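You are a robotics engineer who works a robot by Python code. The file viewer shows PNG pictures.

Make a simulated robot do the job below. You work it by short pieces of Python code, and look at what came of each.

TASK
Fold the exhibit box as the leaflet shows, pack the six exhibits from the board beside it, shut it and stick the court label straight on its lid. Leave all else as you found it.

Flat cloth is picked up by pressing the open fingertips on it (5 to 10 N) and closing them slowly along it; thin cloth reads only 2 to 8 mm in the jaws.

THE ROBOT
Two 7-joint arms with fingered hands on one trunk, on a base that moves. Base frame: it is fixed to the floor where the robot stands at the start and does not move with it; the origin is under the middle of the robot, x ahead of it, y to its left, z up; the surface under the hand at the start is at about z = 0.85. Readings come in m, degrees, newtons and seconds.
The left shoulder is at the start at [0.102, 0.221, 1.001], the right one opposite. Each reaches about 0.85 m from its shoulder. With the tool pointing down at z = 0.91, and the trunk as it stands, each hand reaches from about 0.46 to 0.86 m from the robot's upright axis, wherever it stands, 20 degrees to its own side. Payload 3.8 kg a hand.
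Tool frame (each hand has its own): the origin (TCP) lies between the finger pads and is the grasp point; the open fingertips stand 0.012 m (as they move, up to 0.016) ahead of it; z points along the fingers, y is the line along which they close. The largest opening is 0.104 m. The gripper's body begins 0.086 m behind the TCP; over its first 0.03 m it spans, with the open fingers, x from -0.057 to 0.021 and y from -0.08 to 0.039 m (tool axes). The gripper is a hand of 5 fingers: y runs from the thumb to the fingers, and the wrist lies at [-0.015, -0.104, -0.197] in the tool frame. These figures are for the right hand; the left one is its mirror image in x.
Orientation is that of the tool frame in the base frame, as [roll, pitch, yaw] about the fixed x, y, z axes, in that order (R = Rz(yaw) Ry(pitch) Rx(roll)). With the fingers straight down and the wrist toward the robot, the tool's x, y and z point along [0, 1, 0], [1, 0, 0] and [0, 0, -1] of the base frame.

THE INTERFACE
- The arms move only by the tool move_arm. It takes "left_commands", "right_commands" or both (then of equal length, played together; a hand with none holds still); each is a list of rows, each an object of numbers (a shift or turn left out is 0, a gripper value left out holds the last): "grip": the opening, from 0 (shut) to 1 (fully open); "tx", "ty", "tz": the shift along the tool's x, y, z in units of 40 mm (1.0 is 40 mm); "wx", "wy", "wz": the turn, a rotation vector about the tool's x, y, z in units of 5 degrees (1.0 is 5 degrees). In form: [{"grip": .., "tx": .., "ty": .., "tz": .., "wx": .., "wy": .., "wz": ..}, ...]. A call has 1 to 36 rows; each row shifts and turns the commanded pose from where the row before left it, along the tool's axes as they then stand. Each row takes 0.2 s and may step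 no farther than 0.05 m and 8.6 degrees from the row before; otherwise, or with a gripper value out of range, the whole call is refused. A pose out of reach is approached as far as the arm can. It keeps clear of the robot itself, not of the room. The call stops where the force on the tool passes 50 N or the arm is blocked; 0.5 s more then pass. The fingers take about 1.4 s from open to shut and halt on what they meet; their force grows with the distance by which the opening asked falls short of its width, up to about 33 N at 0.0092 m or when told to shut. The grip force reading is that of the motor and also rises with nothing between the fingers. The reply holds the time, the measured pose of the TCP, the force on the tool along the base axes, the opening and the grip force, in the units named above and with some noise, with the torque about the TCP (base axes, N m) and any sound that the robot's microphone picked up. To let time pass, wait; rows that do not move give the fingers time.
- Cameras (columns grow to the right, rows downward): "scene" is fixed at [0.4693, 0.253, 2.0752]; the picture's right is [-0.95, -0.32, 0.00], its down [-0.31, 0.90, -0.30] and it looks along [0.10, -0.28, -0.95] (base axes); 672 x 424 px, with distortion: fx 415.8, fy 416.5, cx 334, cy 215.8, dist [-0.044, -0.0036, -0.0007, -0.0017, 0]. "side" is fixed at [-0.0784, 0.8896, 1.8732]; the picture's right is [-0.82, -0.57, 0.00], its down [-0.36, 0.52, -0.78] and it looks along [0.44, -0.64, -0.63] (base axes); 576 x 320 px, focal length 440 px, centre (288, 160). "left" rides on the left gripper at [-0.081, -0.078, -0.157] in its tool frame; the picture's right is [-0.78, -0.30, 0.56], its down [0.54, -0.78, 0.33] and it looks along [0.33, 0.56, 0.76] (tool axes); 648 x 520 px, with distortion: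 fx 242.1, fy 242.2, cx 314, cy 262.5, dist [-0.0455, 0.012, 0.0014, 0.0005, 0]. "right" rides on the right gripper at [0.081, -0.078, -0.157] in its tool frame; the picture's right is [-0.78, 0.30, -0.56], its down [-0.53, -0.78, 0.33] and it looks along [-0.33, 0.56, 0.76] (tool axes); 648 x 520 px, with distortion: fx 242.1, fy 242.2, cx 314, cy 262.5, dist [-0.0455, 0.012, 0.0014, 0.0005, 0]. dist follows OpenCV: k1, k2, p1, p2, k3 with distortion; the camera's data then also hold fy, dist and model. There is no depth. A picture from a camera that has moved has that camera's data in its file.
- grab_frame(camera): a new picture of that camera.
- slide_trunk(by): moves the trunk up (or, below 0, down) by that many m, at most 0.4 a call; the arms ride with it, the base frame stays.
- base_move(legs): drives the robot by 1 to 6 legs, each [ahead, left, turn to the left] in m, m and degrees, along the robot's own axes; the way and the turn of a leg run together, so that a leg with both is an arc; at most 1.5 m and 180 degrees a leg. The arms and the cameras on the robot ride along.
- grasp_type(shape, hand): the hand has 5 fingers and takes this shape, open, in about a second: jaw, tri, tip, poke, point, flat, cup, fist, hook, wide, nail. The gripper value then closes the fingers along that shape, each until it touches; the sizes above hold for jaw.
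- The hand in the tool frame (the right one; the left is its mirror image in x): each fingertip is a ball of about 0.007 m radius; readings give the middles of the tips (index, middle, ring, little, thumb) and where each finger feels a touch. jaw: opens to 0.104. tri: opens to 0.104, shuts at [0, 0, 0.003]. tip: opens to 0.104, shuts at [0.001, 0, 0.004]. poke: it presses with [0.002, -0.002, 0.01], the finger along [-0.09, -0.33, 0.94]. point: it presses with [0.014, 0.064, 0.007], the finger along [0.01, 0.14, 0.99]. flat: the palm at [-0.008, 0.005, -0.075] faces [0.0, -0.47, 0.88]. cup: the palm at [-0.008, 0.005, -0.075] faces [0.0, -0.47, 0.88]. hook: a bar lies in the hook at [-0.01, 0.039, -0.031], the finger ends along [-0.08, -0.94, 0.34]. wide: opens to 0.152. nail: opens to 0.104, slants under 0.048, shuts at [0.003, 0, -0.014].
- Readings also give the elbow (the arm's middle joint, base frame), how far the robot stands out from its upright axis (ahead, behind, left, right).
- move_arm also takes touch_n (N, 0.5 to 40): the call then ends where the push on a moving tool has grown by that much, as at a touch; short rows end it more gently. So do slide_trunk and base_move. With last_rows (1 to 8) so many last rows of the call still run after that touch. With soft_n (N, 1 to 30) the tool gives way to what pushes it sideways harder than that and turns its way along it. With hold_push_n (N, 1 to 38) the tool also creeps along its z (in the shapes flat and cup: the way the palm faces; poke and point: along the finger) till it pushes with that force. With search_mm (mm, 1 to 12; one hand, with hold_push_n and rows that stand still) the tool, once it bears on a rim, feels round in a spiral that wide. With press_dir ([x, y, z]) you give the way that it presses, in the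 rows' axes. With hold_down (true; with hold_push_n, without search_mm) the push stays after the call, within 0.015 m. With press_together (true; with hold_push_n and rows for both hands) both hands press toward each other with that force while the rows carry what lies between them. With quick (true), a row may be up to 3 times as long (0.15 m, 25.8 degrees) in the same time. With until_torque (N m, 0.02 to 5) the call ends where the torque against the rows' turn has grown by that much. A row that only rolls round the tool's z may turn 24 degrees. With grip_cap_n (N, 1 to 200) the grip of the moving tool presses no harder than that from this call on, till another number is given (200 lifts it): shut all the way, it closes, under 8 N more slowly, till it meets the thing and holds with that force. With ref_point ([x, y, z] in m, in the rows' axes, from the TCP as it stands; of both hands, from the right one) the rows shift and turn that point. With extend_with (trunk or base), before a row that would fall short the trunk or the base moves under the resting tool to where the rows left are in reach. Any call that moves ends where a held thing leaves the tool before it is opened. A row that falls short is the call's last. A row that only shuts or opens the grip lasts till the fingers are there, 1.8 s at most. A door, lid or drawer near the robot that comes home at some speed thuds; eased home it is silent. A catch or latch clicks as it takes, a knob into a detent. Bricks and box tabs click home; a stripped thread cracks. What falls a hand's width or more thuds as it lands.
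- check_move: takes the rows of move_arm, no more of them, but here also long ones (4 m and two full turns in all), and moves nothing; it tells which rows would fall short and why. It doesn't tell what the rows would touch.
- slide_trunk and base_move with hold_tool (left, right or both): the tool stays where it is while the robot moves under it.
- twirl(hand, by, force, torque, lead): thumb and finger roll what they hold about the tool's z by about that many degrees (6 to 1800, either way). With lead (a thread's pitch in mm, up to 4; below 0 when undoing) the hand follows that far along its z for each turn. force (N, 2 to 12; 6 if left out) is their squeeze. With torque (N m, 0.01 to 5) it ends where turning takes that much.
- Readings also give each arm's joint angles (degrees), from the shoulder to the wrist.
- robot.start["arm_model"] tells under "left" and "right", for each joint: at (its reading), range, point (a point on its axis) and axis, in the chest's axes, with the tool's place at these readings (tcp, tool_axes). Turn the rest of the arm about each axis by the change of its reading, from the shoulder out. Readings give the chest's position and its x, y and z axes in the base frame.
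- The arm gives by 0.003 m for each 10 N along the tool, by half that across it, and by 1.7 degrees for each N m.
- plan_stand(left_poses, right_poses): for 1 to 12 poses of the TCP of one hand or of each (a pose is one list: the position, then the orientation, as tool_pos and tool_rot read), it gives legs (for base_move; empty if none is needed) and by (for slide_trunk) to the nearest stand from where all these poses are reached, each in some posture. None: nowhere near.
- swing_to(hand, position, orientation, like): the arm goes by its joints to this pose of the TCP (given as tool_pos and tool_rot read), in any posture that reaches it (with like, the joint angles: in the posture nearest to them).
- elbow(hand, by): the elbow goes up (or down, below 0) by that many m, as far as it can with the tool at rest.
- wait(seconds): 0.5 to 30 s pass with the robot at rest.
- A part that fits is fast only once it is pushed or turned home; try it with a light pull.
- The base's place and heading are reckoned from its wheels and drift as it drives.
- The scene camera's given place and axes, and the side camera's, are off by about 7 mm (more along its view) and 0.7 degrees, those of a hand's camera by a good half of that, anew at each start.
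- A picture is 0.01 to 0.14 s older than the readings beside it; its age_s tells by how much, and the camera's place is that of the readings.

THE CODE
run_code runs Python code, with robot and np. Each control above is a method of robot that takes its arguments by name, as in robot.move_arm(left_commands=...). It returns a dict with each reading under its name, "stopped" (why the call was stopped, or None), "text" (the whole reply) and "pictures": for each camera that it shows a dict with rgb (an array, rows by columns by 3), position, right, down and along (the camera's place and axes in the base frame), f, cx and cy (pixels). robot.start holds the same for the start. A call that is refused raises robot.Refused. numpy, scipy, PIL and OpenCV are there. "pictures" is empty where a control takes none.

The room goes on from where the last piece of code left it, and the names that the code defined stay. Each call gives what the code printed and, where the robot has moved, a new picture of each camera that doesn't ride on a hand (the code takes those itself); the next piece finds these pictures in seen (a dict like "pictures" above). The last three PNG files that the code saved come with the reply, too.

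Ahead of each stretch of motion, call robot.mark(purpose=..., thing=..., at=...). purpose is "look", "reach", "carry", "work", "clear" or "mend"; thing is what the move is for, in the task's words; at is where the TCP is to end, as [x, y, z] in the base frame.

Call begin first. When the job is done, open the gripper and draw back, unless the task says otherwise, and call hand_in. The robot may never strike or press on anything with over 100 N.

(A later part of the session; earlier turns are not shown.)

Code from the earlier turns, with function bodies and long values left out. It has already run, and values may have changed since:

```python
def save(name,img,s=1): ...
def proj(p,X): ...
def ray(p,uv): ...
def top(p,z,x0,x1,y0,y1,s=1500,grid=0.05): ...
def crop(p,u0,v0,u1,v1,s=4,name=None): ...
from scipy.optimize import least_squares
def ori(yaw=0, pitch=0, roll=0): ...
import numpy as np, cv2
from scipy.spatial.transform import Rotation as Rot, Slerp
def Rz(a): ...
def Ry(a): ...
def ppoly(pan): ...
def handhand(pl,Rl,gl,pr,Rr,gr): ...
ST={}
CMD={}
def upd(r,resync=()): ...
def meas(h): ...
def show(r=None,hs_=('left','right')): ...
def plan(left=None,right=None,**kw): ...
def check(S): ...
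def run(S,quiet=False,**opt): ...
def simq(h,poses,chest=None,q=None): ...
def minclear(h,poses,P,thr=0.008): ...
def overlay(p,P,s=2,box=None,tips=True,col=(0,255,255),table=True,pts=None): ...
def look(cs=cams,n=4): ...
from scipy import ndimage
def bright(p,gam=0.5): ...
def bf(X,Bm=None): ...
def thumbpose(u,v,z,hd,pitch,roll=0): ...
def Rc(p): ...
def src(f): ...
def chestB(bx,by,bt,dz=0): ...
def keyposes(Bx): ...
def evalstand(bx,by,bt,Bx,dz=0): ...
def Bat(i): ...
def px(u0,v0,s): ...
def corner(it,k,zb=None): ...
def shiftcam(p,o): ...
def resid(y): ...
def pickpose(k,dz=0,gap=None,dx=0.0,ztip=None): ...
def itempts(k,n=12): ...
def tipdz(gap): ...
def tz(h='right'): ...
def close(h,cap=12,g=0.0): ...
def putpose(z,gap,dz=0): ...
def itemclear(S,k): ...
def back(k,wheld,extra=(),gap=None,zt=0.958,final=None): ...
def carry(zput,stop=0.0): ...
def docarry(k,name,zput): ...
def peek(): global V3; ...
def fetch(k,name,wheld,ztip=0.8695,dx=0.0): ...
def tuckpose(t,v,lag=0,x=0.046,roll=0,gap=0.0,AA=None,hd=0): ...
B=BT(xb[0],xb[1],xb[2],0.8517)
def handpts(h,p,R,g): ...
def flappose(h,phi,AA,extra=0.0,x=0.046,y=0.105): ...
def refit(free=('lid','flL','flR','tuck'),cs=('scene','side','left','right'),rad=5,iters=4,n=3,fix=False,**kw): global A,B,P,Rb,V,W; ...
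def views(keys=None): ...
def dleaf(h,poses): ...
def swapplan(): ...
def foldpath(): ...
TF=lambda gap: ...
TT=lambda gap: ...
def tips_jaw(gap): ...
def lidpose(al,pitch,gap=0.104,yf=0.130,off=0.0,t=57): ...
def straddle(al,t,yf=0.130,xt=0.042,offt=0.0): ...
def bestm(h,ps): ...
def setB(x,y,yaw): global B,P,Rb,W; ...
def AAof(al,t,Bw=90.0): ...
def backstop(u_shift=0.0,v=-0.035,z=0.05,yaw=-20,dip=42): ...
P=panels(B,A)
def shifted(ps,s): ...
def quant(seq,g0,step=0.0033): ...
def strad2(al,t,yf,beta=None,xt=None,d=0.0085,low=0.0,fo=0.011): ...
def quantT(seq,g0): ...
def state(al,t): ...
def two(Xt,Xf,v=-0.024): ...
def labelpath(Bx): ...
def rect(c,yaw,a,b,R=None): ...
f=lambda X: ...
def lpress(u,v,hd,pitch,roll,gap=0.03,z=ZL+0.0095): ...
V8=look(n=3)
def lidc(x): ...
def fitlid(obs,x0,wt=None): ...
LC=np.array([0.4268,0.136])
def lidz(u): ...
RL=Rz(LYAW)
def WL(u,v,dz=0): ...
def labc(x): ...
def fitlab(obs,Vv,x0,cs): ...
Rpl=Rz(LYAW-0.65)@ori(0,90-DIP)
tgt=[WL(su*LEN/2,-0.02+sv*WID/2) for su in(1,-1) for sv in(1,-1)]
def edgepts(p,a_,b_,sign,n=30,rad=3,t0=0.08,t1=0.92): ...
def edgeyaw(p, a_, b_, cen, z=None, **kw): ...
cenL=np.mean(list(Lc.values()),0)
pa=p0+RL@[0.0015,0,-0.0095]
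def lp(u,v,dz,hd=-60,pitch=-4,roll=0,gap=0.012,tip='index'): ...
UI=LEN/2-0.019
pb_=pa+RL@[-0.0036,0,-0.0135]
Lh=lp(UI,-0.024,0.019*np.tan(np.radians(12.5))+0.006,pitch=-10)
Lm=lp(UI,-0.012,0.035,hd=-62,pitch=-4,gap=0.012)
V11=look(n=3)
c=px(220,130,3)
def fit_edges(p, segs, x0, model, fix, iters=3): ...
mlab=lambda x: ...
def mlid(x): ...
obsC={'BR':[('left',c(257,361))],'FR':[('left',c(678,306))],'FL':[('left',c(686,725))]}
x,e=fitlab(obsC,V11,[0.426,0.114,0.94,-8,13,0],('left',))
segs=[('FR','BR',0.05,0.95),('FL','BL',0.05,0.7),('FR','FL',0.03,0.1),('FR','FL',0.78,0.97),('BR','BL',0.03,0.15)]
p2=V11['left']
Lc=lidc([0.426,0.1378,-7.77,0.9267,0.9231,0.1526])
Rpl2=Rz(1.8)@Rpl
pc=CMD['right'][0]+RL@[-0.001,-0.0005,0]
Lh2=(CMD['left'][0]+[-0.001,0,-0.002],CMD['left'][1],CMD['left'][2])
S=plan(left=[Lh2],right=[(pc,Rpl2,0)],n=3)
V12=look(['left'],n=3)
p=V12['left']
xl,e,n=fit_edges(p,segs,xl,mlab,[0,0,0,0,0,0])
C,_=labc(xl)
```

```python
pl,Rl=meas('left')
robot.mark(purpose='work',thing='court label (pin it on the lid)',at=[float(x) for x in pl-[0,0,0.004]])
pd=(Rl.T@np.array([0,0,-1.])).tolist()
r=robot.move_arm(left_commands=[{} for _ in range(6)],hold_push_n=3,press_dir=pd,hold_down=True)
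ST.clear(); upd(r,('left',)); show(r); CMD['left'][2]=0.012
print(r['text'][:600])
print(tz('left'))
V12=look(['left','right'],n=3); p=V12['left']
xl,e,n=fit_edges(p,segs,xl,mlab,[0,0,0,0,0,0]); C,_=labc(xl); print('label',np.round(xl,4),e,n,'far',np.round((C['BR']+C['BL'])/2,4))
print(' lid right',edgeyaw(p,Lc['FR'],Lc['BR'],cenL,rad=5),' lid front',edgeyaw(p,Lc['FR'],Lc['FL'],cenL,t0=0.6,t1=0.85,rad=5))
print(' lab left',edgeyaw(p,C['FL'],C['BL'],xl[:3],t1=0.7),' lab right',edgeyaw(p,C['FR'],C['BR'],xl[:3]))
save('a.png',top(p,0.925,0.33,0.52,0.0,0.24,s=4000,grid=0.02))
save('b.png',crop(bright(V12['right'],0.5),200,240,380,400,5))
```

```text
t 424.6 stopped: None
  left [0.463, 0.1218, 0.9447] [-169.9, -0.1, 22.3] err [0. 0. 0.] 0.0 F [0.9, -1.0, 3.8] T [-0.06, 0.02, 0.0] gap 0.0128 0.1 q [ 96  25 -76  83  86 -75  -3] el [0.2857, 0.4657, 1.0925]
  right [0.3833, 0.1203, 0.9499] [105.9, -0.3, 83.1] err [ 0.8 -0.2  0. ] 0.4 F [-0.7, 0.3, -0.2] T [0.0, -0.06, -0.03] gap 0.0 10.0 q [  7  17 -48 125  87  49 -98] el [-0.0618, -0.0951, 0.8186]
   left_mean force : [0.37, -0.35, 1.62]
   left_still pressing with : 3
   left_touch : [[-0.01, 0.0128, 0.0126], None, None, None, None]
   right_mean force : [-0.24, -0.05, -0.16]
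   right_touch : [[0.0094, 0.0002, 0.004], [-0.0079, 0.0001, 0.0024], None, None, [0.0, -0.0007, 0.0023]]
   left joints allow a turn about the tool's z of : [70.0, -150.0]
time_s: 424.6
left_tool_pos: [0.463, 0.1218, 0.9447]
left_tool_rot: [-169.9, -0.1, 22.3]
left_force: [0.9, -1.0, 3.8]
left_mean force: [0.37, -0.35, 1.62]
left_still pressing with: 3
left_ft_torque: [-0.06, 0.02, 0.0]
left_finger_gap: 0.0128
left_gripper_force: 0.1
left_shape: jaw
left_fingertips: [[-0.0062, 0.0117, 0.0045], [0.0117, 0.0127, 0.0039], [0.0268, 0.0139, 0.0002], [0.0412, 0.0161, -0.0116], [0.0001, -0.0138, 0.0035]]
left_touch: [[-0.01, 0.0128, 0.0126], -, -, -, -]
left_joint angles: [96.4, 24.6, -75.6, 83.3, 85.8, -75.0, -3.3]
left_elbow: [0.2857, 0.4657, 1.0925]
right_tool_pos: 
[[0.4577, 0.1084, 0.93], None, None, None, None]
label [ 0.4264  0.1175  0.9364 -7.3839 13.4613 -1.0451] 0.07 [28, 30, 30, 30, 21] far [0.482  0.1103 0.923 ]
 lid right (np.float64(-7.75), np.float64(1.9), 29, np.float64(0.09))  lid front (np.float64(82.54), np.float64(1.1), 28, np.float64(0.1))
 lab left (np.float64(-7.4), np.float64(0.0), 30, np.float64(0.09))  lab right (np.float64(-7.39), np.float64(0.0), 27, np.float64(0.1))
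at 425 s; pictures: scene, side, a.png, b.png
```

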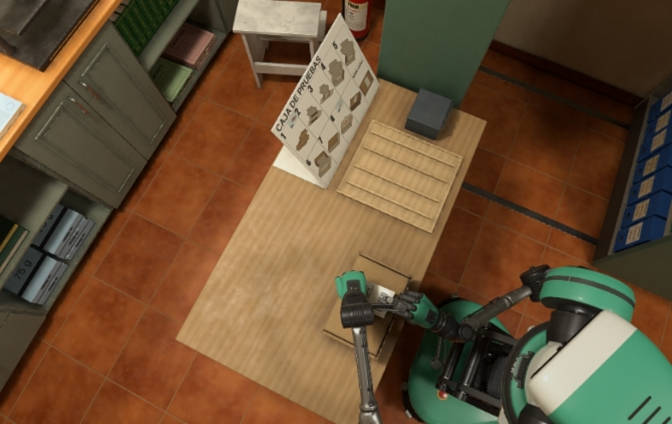

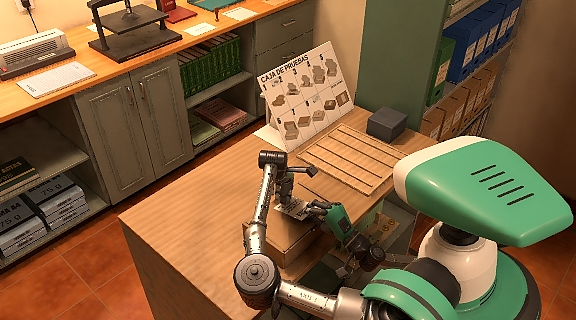

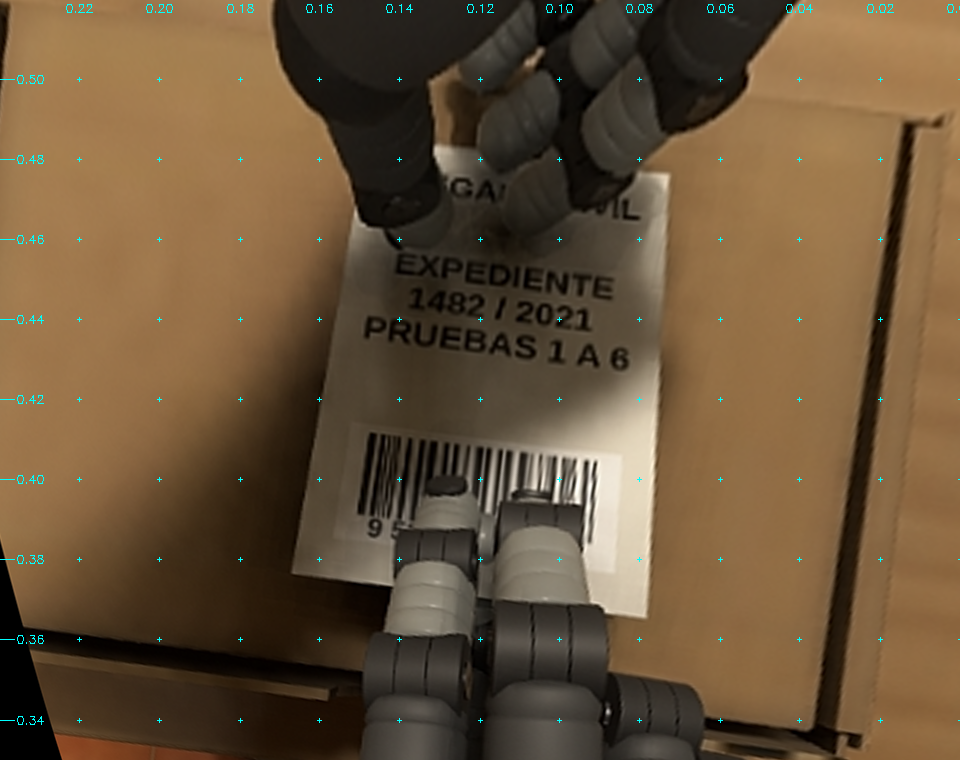

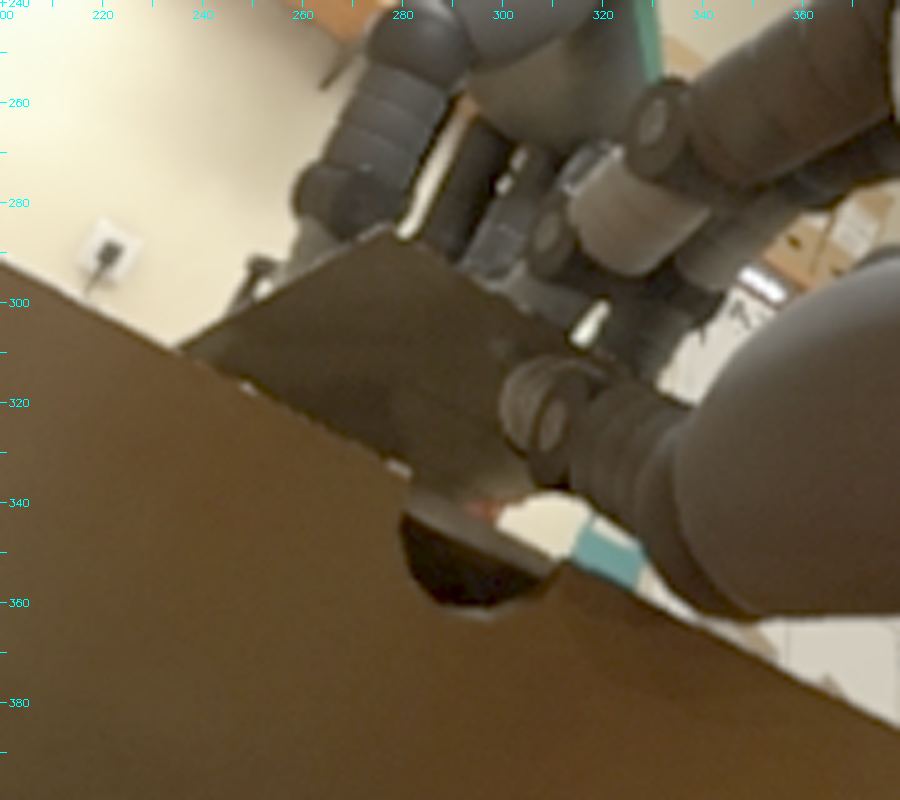

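```python
p0,R0,_=CMD['right']
seq=[(p0,R0,0.005),(p0,R0,0.010)]+[(p0+RL@[-d_,0,max(0,d_-0.024)*0.35],R0,0.010) for d_ in (0.003,0.008,0.014,0.020,0.027,0.034,0.040)]
print(minclear('right',seq,P,0.012))
S={'right':seq}
robot.mark(purpose='clear',thing='court label (let go of its near end)',at=[float(x) for x in seq[-1][0]])
r=run(S)
print(tz('left'))
V13=look(['left','right','scene','side'],n=3); p=V13['left']
save('a.png',top(p,0.925,0.33,0.52,0.0,0.24,s=4000,grid=0.02))
save('b.png',crop(p,220,130,540,440,3))
```

```text
[(4.9, 1, 'F', 'thumb'), (6.5, 1, 'lid', 'thumb_tip'), (7.5, 1, 'lid', 'thumb'), (9.0, 1, 'tuck', 'thumb'), (9.9, 6, 'tuck', 'thumb_tip'), (11.0, 8, 'F', 'thumb_tip')]
t 427.7 stopped: None
  right [0.3428, 0.1247, 0.9554] [105.8, -0.3, 83.2] err [-0.1 -1.3 -0.1] 0.4 F [0.6, 0.3, 0.9] T [-0.05, 0.01, 0.0] gap 0.009 0.0 q [  2  19 -52 130  83  52 -99] el [-0.0869, -0.1021, 0.8204]
   left_still pressing with : 3
   right joints allow a turn about the tool's z of : [50.0, -50.0]
[]
at 428 s; pictures: scene, side, a.png, b.png
```

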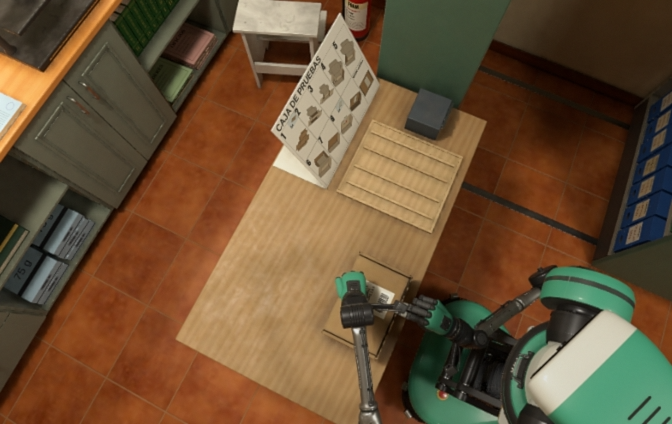

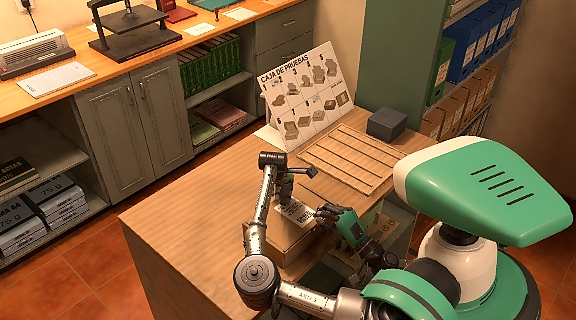

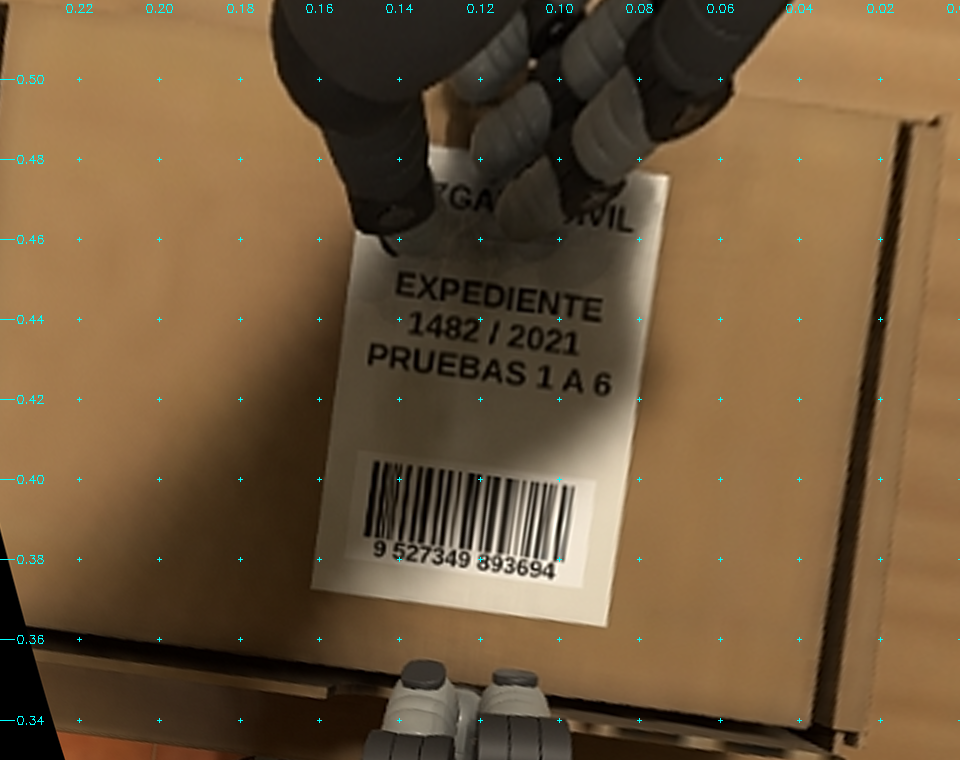

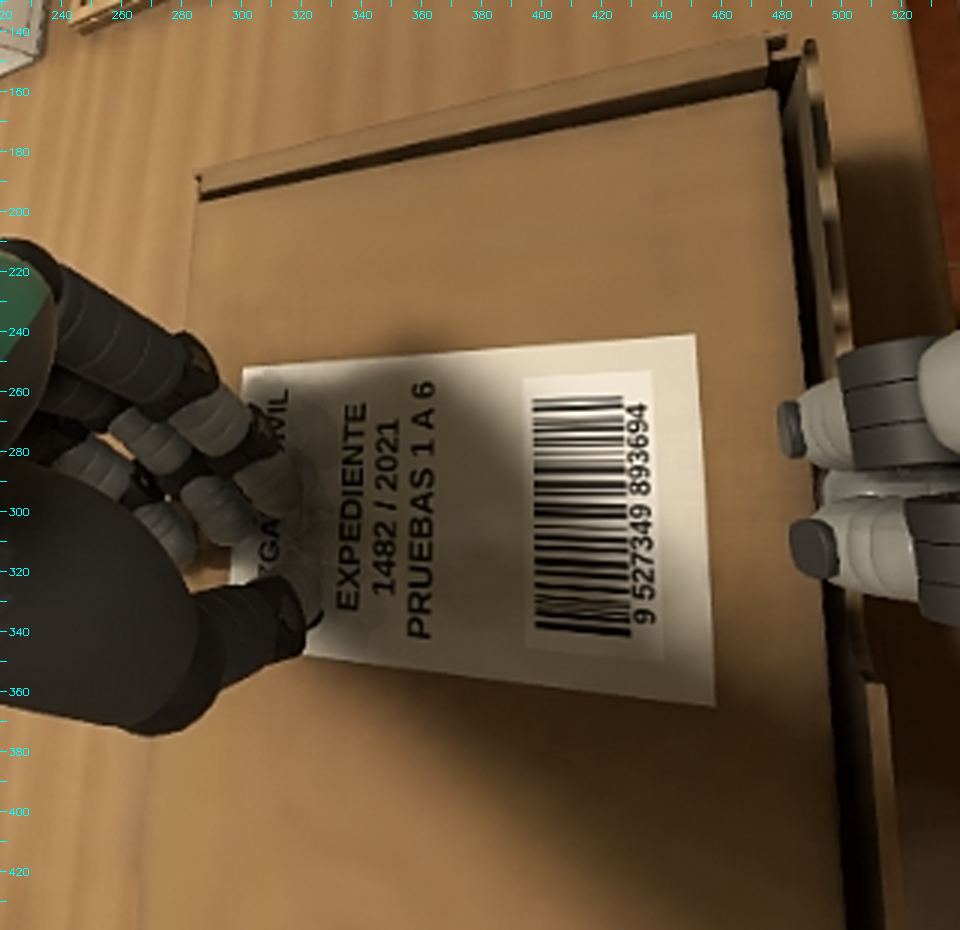

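```python
p=V13['left']
x0=[0.4255,0.117,0.925,-7.4,-1.3,0]
segs2=[('FR','BR',0.05,0.95),('FL','BL',0.05,0.7),('FR','FL',0.05,0.95),('BR','BL',0.03,0.15)]
xl,e,n=fit_edges(p,segs2,x0,mlab,[0,0,0,0,0,0]); C,_=labc(xl); print('label',np.round(xl,4),e,n)
print(' lid right',edgeyaw(p,Lc['FR'],Lc['BR'],cenL,rad=5),' lid front',edgeyaw(p,Lc['FR'],Lc['FL'],cenL,t0=0.6,t1=0.85,rad=5))
p0,R0,_=CMD['right']
RE=(np.array([0.345,-0.24,1.04]),ori(5,68)@Ry(10),0.08)
S=plan(right=[(p0+RL@[0.0,-0.05,0.035],R0,0.025),(np.array([0.36,-0.1,1.03]),ori(0,70)@Ry(5),0.055),RE],vp=0.035)
check(S)
print(min(handhand(*CMD['left'],*s) for s in S['right']), minclear('right',S['right'],P,0.02), dleaf('right',S['right']))
print([ (o[0].tolist(),o[1]) for o in simq('right',S['right'])[::3]])
```

```text
label [ 0.425   0.1176  0.9215 -7.4277 -1.862   0.4018] 0.09 [30, 30, 30, 29]
 lid right (np.float64(-7.74), np.float64(1.0), 30, np.float64(0.12))  lid front (np.float64(82.61), np.float64(1.4), 29, np.float64(0.1))
check 13 rows: right hand would fall short: row 4, 5, 6, 7, 8, 9, 10, 11, 12, 13 (row 4: joint 4 at its end (1 is at the shoulder); short by 0.025 m and 2.0 degrees; another posture of the arm reaches the last pose; with extend_with the robot looks for a place from which the rows are in reach)
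right fingertips at the last pose, as now bent (base frame): [[0.35, -0.231, 1.048], [0.354, -0.248, 1.047], [0.296, -0.28, 1.052], [0.293, -0.294, 1.053], [0.342, -0.241, 1.025]]
(83.9, 'cam', 'index') [(18.0, 0, 'F', 'thumb_tip'), (18.6, 0, 'F', 'thumb')] 0.3325339919435859
[([1, 20, -50, 133, 85, 51, -101], np.float64(0.0)), ([-11, 18, -27, 142, 93, 30, -100], np.float64(15.3)), ([-13, 33, 4, 142, 127, 14, -97], np.float64(19.5)), ([-26, 44, 32, 137, 140, 0, -81], np.float64(0.0)), ([-25, 43, 43, 124, 145, -21, -78], np.float64(0.0))]
at 428 s; pictures: scene, side
```

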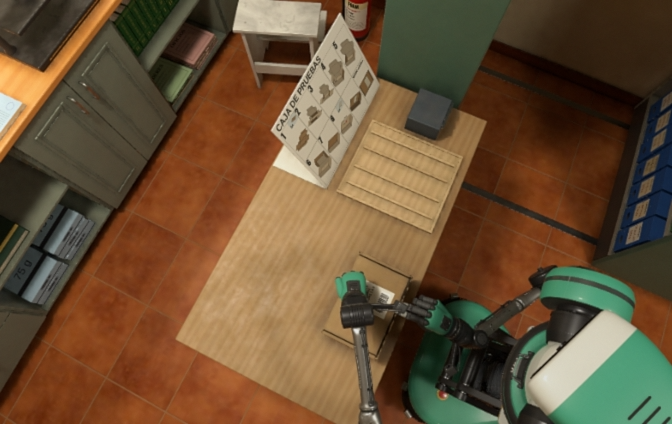

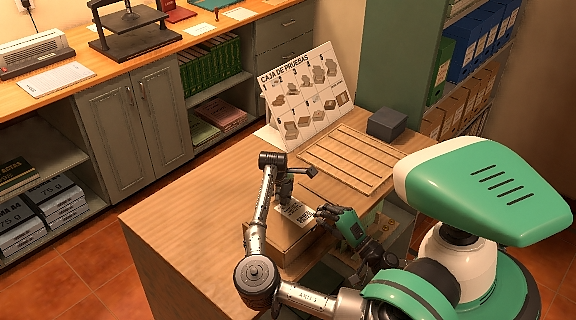

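```python
RE=(np.array([0.40,-0.19,1.03]),ori(8,60)@Ry(5),0.08)
S=plan(right=[(np.array([0.362,0.07,0.99]),ori(-4,72),0.022),(np.array([0.395,-0.05,1.02]),ori(3,66),0.05),RE],vp=0.035)
rc=check(S)
print(min(handhand(*CMD['left'],*s) for s in S['right']), minclear('right',S['right'],P,0.02), dleaf('right',S['right']))
print([ (o[0].tolist(),o[1]) for o in simq('right',S['right'])[::2]])
```

```text
check 12 rows: every row is in reach
right fingertips at the last pose, as now bent (base frame): [[0.406, -0.181, 1.037], [0.41, -0.198, 1.037], [0.352, -0.228, 1.051], [0.349, -0.241, 1.052], [0.395, -0.192, 1.016]]
(73.3, 'palm', 'index_tip') [(17.7, 0, 'F', 'thumb'), (18.7, 0, 'F', 'thumb_tip'), (20.0, 0, 'lid', 'thumb_tip'), (20.0, 0, 'tuck', 'thumb_tip')] 0.29004279081248646
[([2, 19, -50, 132, 87, 50, -102], np.float64(0.0)), ([2, 25, -38, 140, 105, 44, -109], np.float64(0.0)), ([0, 29, -21, 142, 128, 33, -116], np.float64(7.2)), ([-2, 45, -5, 142, 150, 29, -113], np.float64(4.2)), ([-14, 57, 16, 138, 162, 18, -104], np.float64(0.1)), ([-27, 64, 34, 129, 162, 4, -91], np.float64(0.0))]
at 428 s; pictures: scene, side
```

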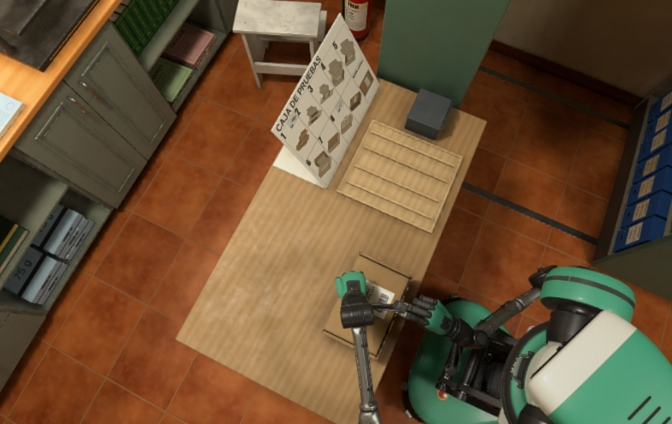

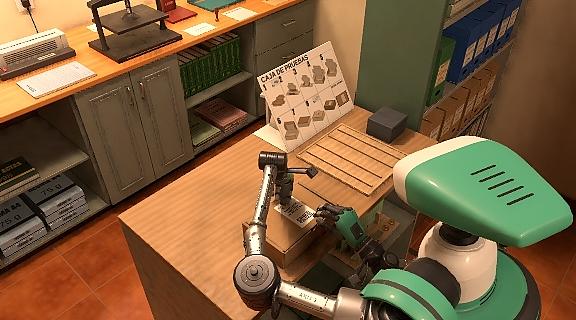

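```python
RE=(np.array([0.41,-0.19,1.02]),ori(-6,73),0.08)
S=plan(right=[(np.array([0.37,0.07,0.985]),ori(-7,74),0.022),(np.array([0.41,-0.05,1.01]),ori(-6,73),0.05),RE],vp=0.035)
o=simq('right',S['right']); print([ (x[0].tolist(),x[1]) for x in o[::2]])
print(min(handhand(*CMD['left'],*s) for s in S['right']), minclear('right',S['right'],P,0.02), dleaf('right',S['right']))
import io,contextlib
buf=io.StringIO()
with contextlib.redirect_stdout(buf): check(S)
print(buf.getvalue()[:200])
if 'every row is in reach' in buf.getvalue():
    robot.mark(purpose='clear',thing='court label (right hand draws back)',at=[float(x) for x in RE[0]])
    r=run(S)
    print({k:v for k,v in r.items() if k.startswith('left')})
```

```text
[([2, 19, -50, 132, 86, 50, -101], np.float64(0.0)), ([3, 23, -40, 136, 98, 46, -104], np.float64(0.0)), ([5, 29, -28, 137, 111, 41, -105], np.float64(0.0)), ([3, 38, -16, 137, 121, 37, -100], np.float64(0.0)), ([-4, 44, -2, 136, 124, 30, -91], np.float64(0.0)), ([-10, 45, 11, 132, 124, 21, -83], np.float64(0.0))]
(65.1, 'index', 'index_tip') [(16.8, 0, 'F', 'thumb'), (18.5, 0, 'F', 'thumb_tip'), (18.8, 0, 'lid', 'thumb_tip'), (18.8, 0, 'tuck', 'thumb_tip')] 0.27141872076299844
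check 12 rows: every row is in reach
right fingertips at the last pose, as now bent (base frame): [[0.417, -0.183, 1.028], [0.416, -0.2, 1.029], [0.35, -0.21, 1.029], [0.342, -0.222, 1.03], [0.408, -0
t 430.6 stopped: None
  right [0.4096, -0.1901, 1.0191] [106.5, -0.2, 83.8] err [-0.4 -0.1 -0.9] 0.6 F [-0.3, -0.2, -0.3] T [-0.03, -0.03, 0.01] gap 0.0823 0.0 q [-11  44  13 131 121  19 -79] el [-0.1275, -0.2338, 0.9027]
   left_still pressing with : 3
   left_touch : [[-0.0078, 0.0134, 0.0126], None, None, None, None]
   right joints allow a turn about the tool's z of : [170.0, -330.0]
{'left_tool_pos': [0.4617, 0.1223, 0.9396], 'left_tool_rot': [-170.0, 0.0, 22.4], 'left_force': [-2.1, -0.9, 3.9], 'left_still pressing with': 3, 'left_ft_torque': [-0.07, 0.02, 0.02], 'left_finger_gap': 0.0122, 'left_gripper_force': 0.0, 'left_shape': 'jaw', 'left_fingertips': [[-0.0045, 0.0123, 0.0038], [0.0117, 0.0127, 0.0039], [0.0268, 0.0139, 0.0002], [0.0412, 0.0161, -0.0116], [0.0001, -0.0138, 0.0035]], 'left_touch': [[-0.0078, 0.0134, 0.0126], None, None, None, None], 'left_joint angles': [95.9, 24.7, -75.7, 83.6, 85.5, -74.7, -3.2], 'left_elbow': [0.2853, 0.4678, 1.092]}
at 431 s; pictures: scene, side
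```

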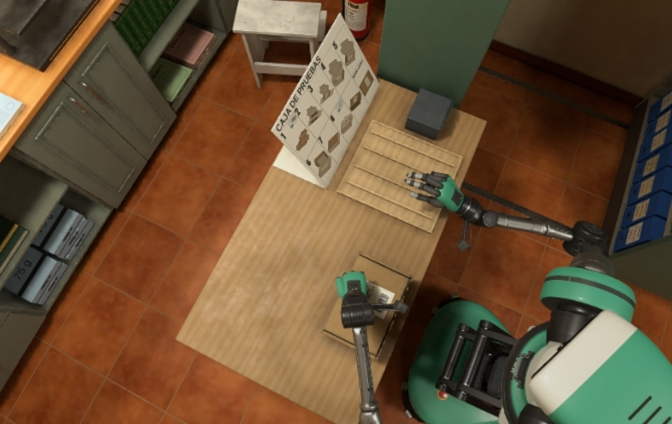

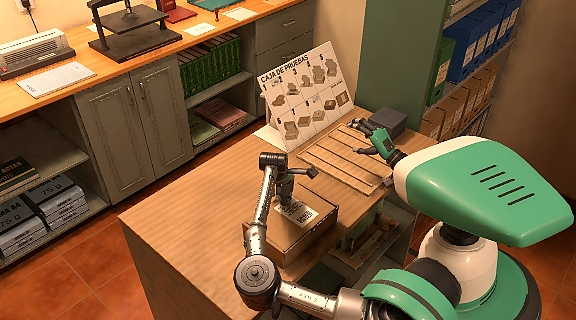

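```python
pl,Rl=meas('left'); CMD['left']=[pl,Rl,0.012]
def LU(X): return RL.T@(np.array(X)-np.r_[LC,0])
print(LU(pl),[LU(t) for t in tz('left') if t])
cI=np.array([-0.0078,0.0134,0.0126])
R1=RL@ori(-60,-1.5,0)
R1=Rot.from_rotvec(R1[:,1]*np.radians(0)).as_matrix()@R1
p1=pl+Rl@cI-R1@cI
tips=np.array(ST['left_fingertips'])
print(np.round(tips@R1.T+p1,4), LU(p1))
```

```text
[ 0.0364441  -0.00880497  0.9396    ] [array([ 0.03527507, -0.02229102,  0.9249    ])]
[[0.4614 0.1112 0.9337]
 [0.4766 0.1169 0.9336]
 [0.491  0.1214 0.9372]
 [0.5053 0.1245 0.949 ]
 [0.4558 0.1371 0.9347]] [ 0.03547417 -0.00702878  0.93781099]
at 431 s; pictures: none, as the robot has not moved
```

```python
R1=RL@ori(-60,-0.5,0); p1=pl+Rl@cI-R1@cI
seq=[]
for t in (0.33,0.67,1.0):
    Rk=Rot.from_rotvec(Rot.from_matrix(R1@Rl.T).as_rotvec()*t).as_matrix()@Rl
    seq.append((pl+Rl@cI-Rk@cI,Rk,0.012))
seq+=[(p1,R1,0.012)]*3
seq+=[(p1+RL@[-d_,d_*0.1,0],R1,0.012) for d_ in (0.003,0.008,0.014,0.020)]
robot.mark(purpose='work',thing='court label (rub it down)',at=[float(x) for x in p1+RL@[-0.08,0.002,0]])
r=run({'left':seq},hold_push_n=8,hold_down=True)
print([np.round(LU(t),4) for t in tz('left') if t], ST['left_fingertips'])
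def labcheck(show_=True):
    global V14,xl
    V14=look(['left'],n=3); p=V14['left']
    x0=[0.425,0.1176,0.923,-7.4,-1.8,0]
    try:
        xl,e,n=fit_edges(p,[('FR','BR',0.05,0.45),('FL','BL',0.05,0.3),('FR','FL',0.05,0.95)],x0,mlab,[0,0,1e4,0,100,100]); print('label',np.round(xl,4),e,n)
        print(' lid right',edgeyaw(p,Lc['FR'],Lc['BR'],cenL,rad=6,t1=0.6),' lid front',edgeyaw(p,Lc['FR'],Lc['FL'],cenL,t0=0.1,t1=0.7,rad=6))
    except Exception as ex: print(ex)
    save('a.png',top(p,0.923,0.31,0.52,0.0,0.24,s=4000,grid=0.02))
labcheck()
```

```text
t 433.1 stopped: None
  left [0.4418, 0.1284, 0.9381] [-179.7, -0.1, 22.1] err [0. 0. 0.] 0.0 F [2.6, -1.6, 8.2] T [-0.2, -0.05, 0.05] gap 0.0129 0.0 q [ 90  34 -72  97  83 -66   0] el [0.2693, 0.5145, 1.0703]
   left_still pressing with : 8
   left_touch : [[-0.0085, 0.0147, 0.0112], None, None, None, None]
   left joints allow a turn about the tool's z of : [100.0, -180.0]
[array([ 0.0159, -0.0224,  0.9268])] [[-0.0061, 0.0143, 0.004], [0.0117, 0.0127, 0.0039], [0.0268, 0.0139, 0.0002], [0.0412, 0.0161, -0.0116], [0.0001, -0.0138, 0.0035]]
label [ 0.4251  0.1178  0.923  -7.0883 -1.8001  0.0001] 0.1 [30, 30, 30]
 lid right (np.float64(-7.63), np.float64(0.9), 29, np.float64(0.09))  lid front (np.float64(82.5), np.float64(1.0), 30, np.float64(0.1))
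at 433 s; pictures: scene, side, a.png
```

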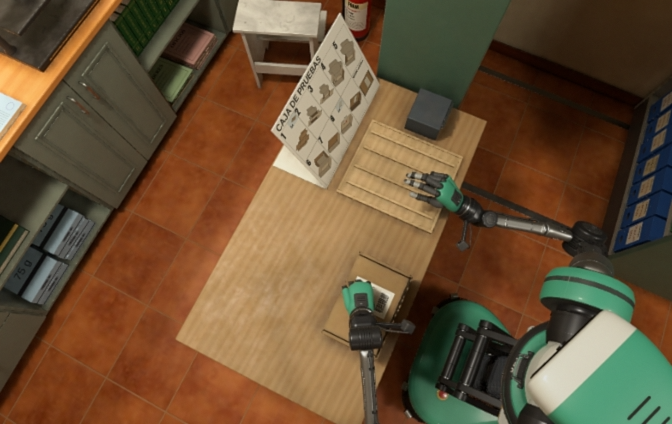

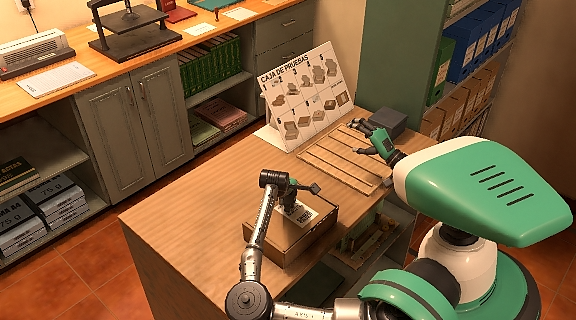

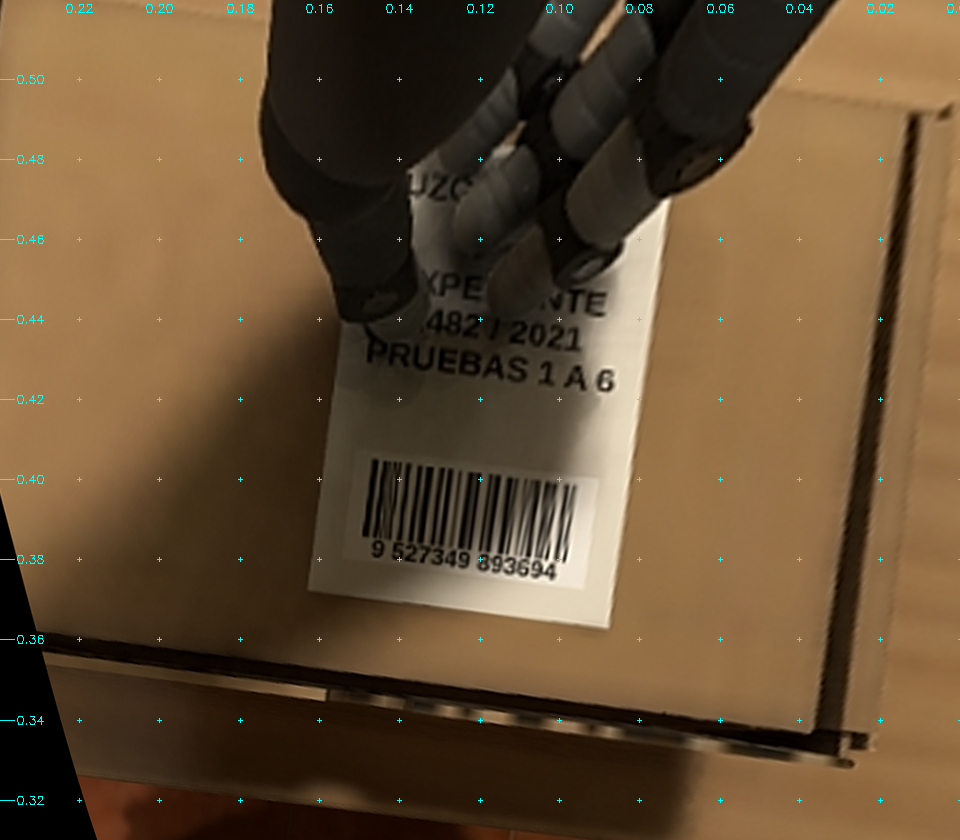

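```python
pl,Rl=meas('left'); CMD['left']=[pl,Rl,0.012]
c0=np.array([0.0159,-0.0224])
poly=np.array([c0,[-0.048,-0.021],[-0.048,0.007],[0.046,0.007],[0.046,-0.046],[-0.046,-0.046]])
# dense polyline, smoothed corners
dn=[poly[0]]
for a_,b_ in zip(poly[:-1],poly[1:]):
    n_=int(np.linalg.norm(b_-a_)/0.001); dn+=[a_+(b_-a_)*(i+1)/n_ for i in range(n_)]
dn=np.array(dn); pad=np.vstack([2*dn[0]-dn[12:0:-1],dn,2*dn[-1]-dn[-2:-14:-1]])
dn=ndimage.gaussian_filter1d(pad,3,axis=0)[12:-12]
s_=np.r_[0,np.cumsum(np.linalg.norm(np.diff(dn,axis=0),axis=1))]
N=31; w=np.ones(N); w[0]=w[-1]=0.5; ss=np.cumsum(w)/w.sum()*s_[-1]
path=np.c_[np.interp(ss,s_,dn[:,0]),np.interp(ss,s_,dn[:,1])]
seq=[(pl+RL@[q[0]-c0[0],q[1]-c0[1],(q[0]-c0[0])*0.03],Rl,0.012) for q in path]
print(s_[-1]); check({'left':seq})
print(min(handhand(*s,*CMD['right']) for s in seq))
robot.mark(purpose='work',thing='court label (rub it down)',at=[float(x) for x in seq[-1][0]])
r=run({'left':seq},hold_push_n=8)
print([np.round(LU(t),4) for t in tz('left') if t])
print(r['text'][:300])
V14=look(['left'],n=3)
save('a.png',top(V14['left'],0.923,0.31,0.53,0.0,0.27,s=3600,grid=0.02))
```

```text
0.3234509409173346
check 31 rows: every row is in reach
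left fingertips at the last pose, as now bent (base frame): [[0.377, 0.099, 0.928], [0.392, 0.106, 0.928], [0.407, 0.111, 0.932], [0.422, 0.115, 0.944], [0.372, 0.127, 0.929]]
(188.8, 'index', 'cam')
t 439.8 stopped: None
  left [0.3791, 0.1146, 0.9354] [-179.5, -0.2, 22.0] err [0. 0. 0.] 0.0 F [1.8, -0.2, 6.5] T [-0.03, -0.08, 0.02] gap 0.0128 0.0 q [ 87  36 -71 110  76 -68  11] el [0.2616, 0.5224, 1.0551]
   left_touch : [[-0.0094, 0.0127, 0.012], [0.0092, 0.0094, 0.0122], None, None, None]
   left joints allow a turn about the tool's z of : [170.0, -170.0]
[array([-0.0462, -0.0433,  0.9233]), array([-0.0316, -0.0312,  0.9232])]
time_s: 439.8
left_tool_pos: [0.3791, 0.1146, 0.9354]
left_tool_rot: [-179.5, -0.2, 22.0]
left_force: [1.8, -0.2, 6.5]
left_ft_torque: [-0.03, -0.08, 0.02]
left_finger_gap: 0.0128
left_gripper_force: 0.0
left_shape: jaw
left_fingertips: [[-0.0067, 0.0131, 0.0032], [0.0119, 0.0131, 0.0043], [0.0268,
at 440 s; pictures: scene, side, a.png
```

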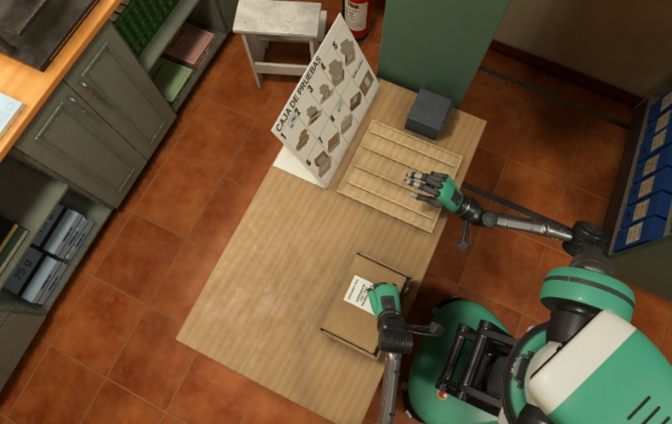

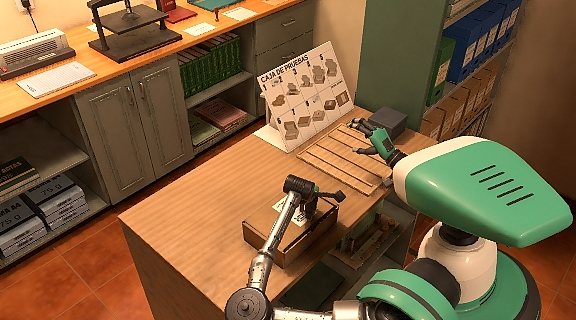

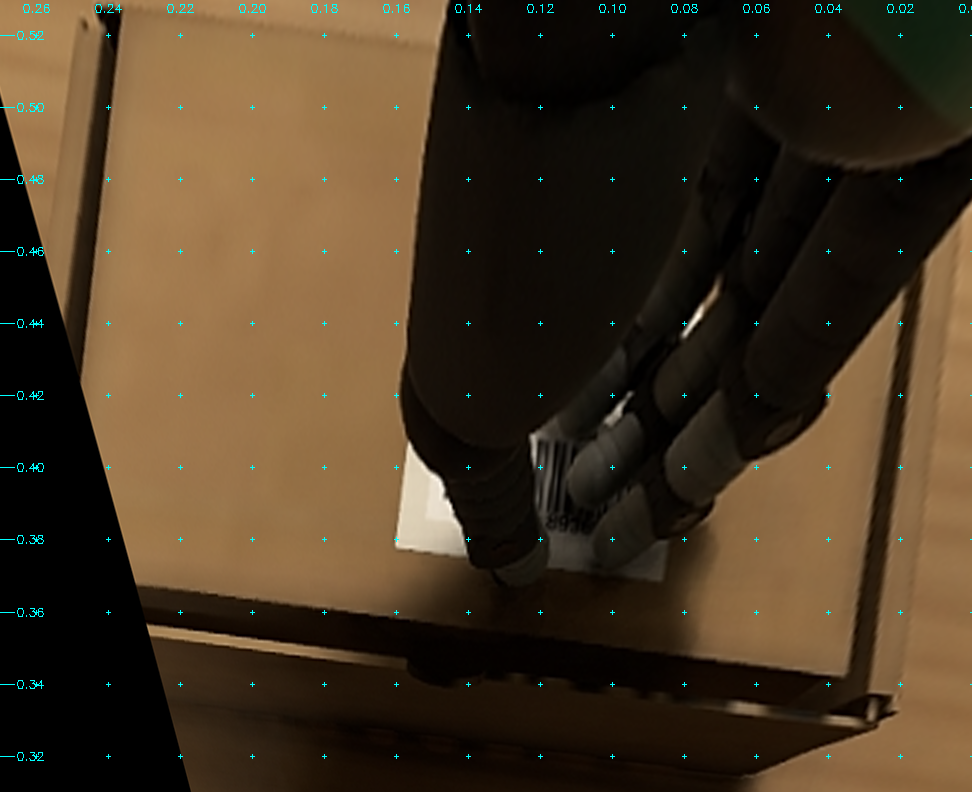

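```python
V15=look(n=4)
save('a.png',bright(V15['left'],0.7)['rgb'],1.7)
save('b.png',np.vstack([np.hstack([crop(V['scene'],305,240,425,370,5),crop(V['side'],232,160,352,290,5)]) for V in (V8,V15)]))
save('c.png',bright(V15['right'],0.7)['rgb'],1.5)
```

```text
at 440 s; pictures: a.png, b.png, c.png
```

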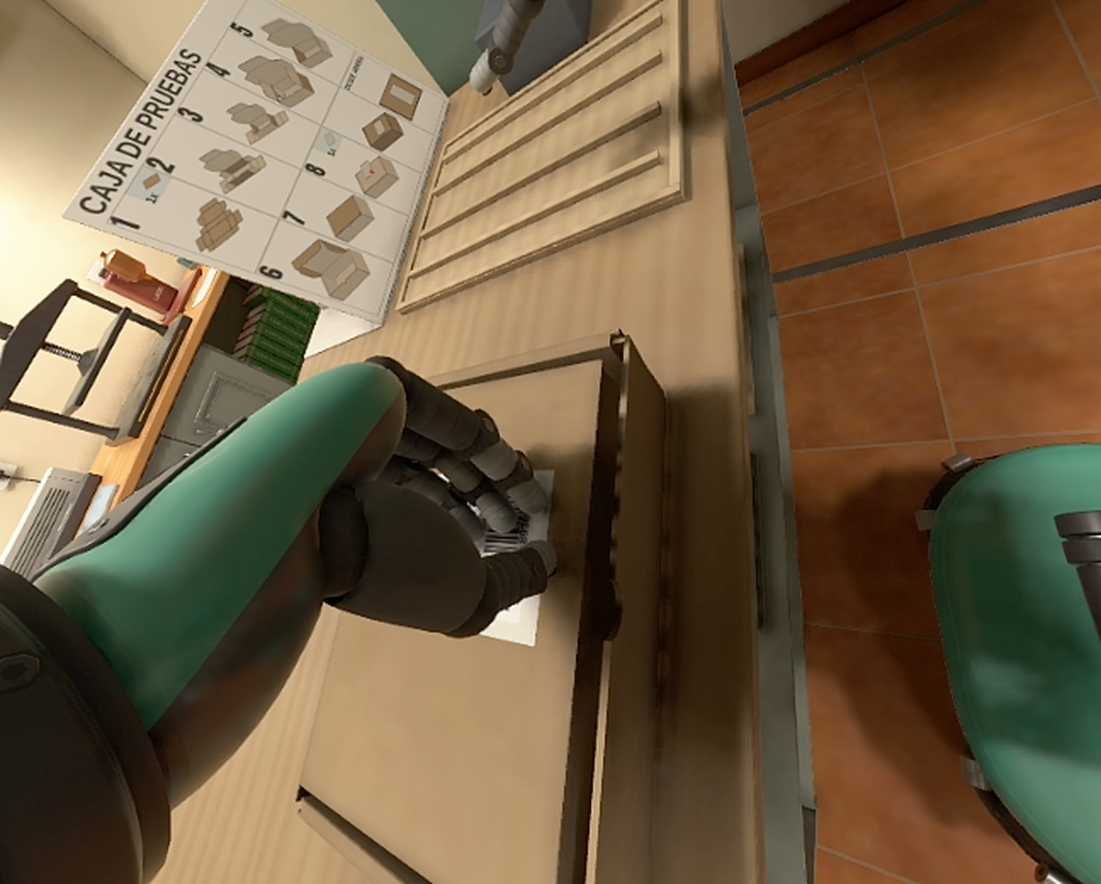

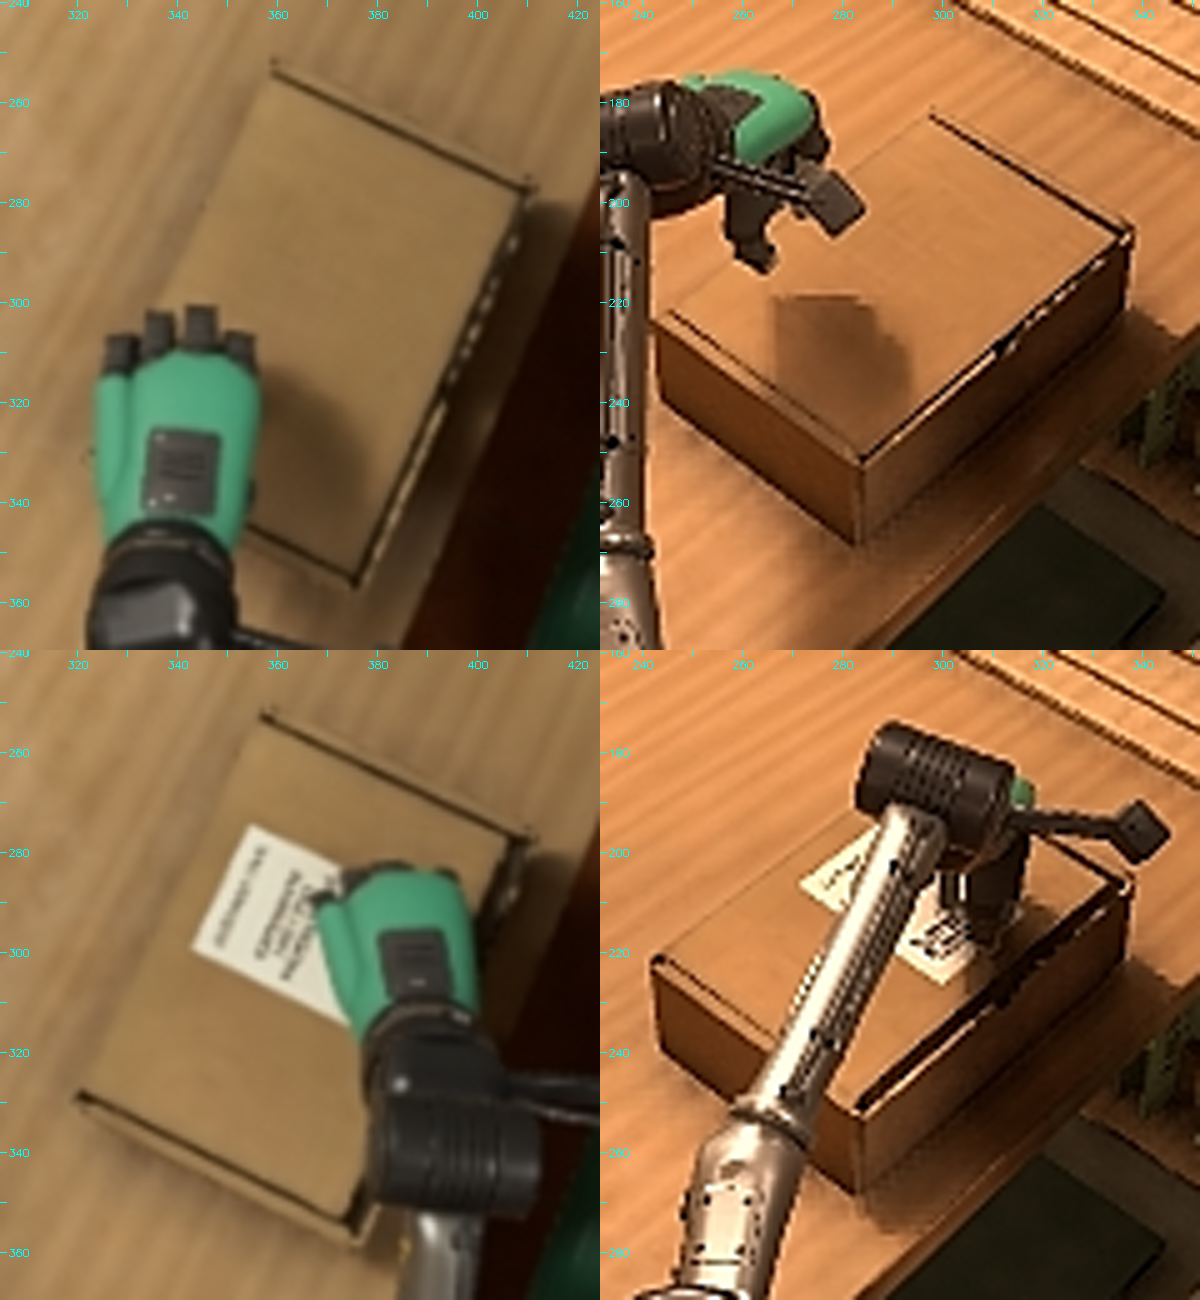

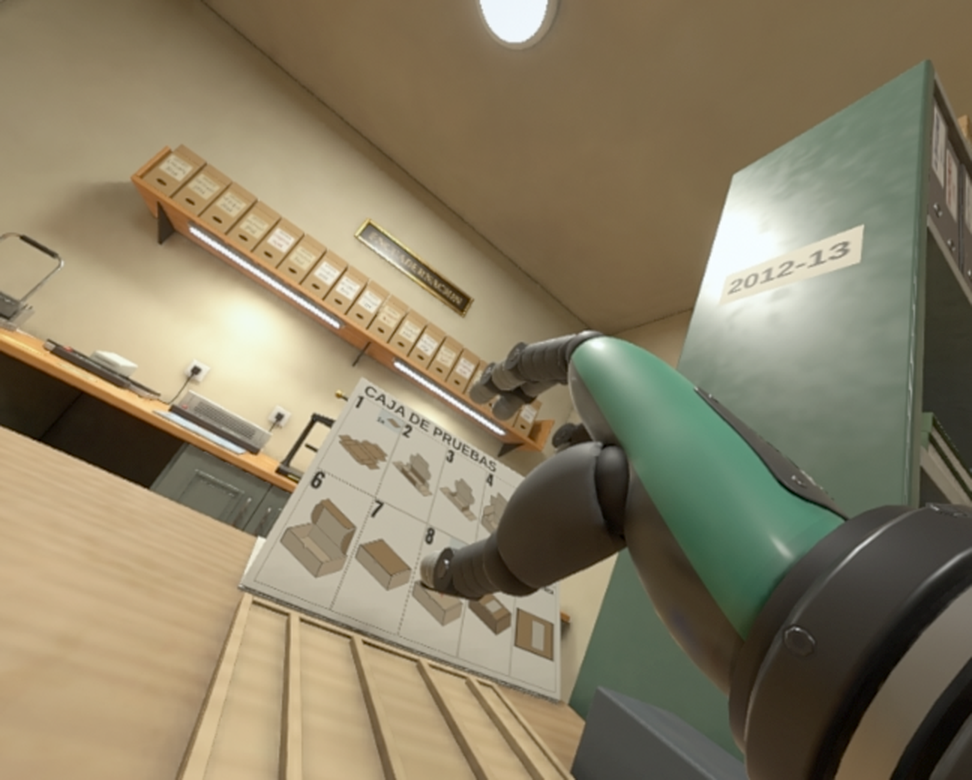

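```python
p=V15['left']
ims=[crop(bright(p,0.6),335,180,405,250,8),crop(bright(p,0.6),160,445,230,515,8)]
save('a.png',np.hstack(ims))
Q={k:P[k] for k in ('lid','F','base','pL','pR')}
save('b.png',overlay(bright(p,0.6),Q,3,(160,180,460,520),table=False))
save('c.png',np.hstack([overlay(V15['scene'],Q,6,(305,240,425,370),table=False),overlay(V15['side'],Q,6,(232,160,352,290),table=False)]))
print(B[:3,3], np.round([bf(x) for x in ppoly(P['F'])],4))
```

```text
[0.4233 0.1365 0.8517] [[-0.0795  0.12    0.    ]
 [-0.0845  0.12    0.0718]
 [-0.0845 -0.12    0.0718]
 [-0.0795 -0.12    0.    ]]
at 440 s; pictures: a.png, b.png, c.png
```

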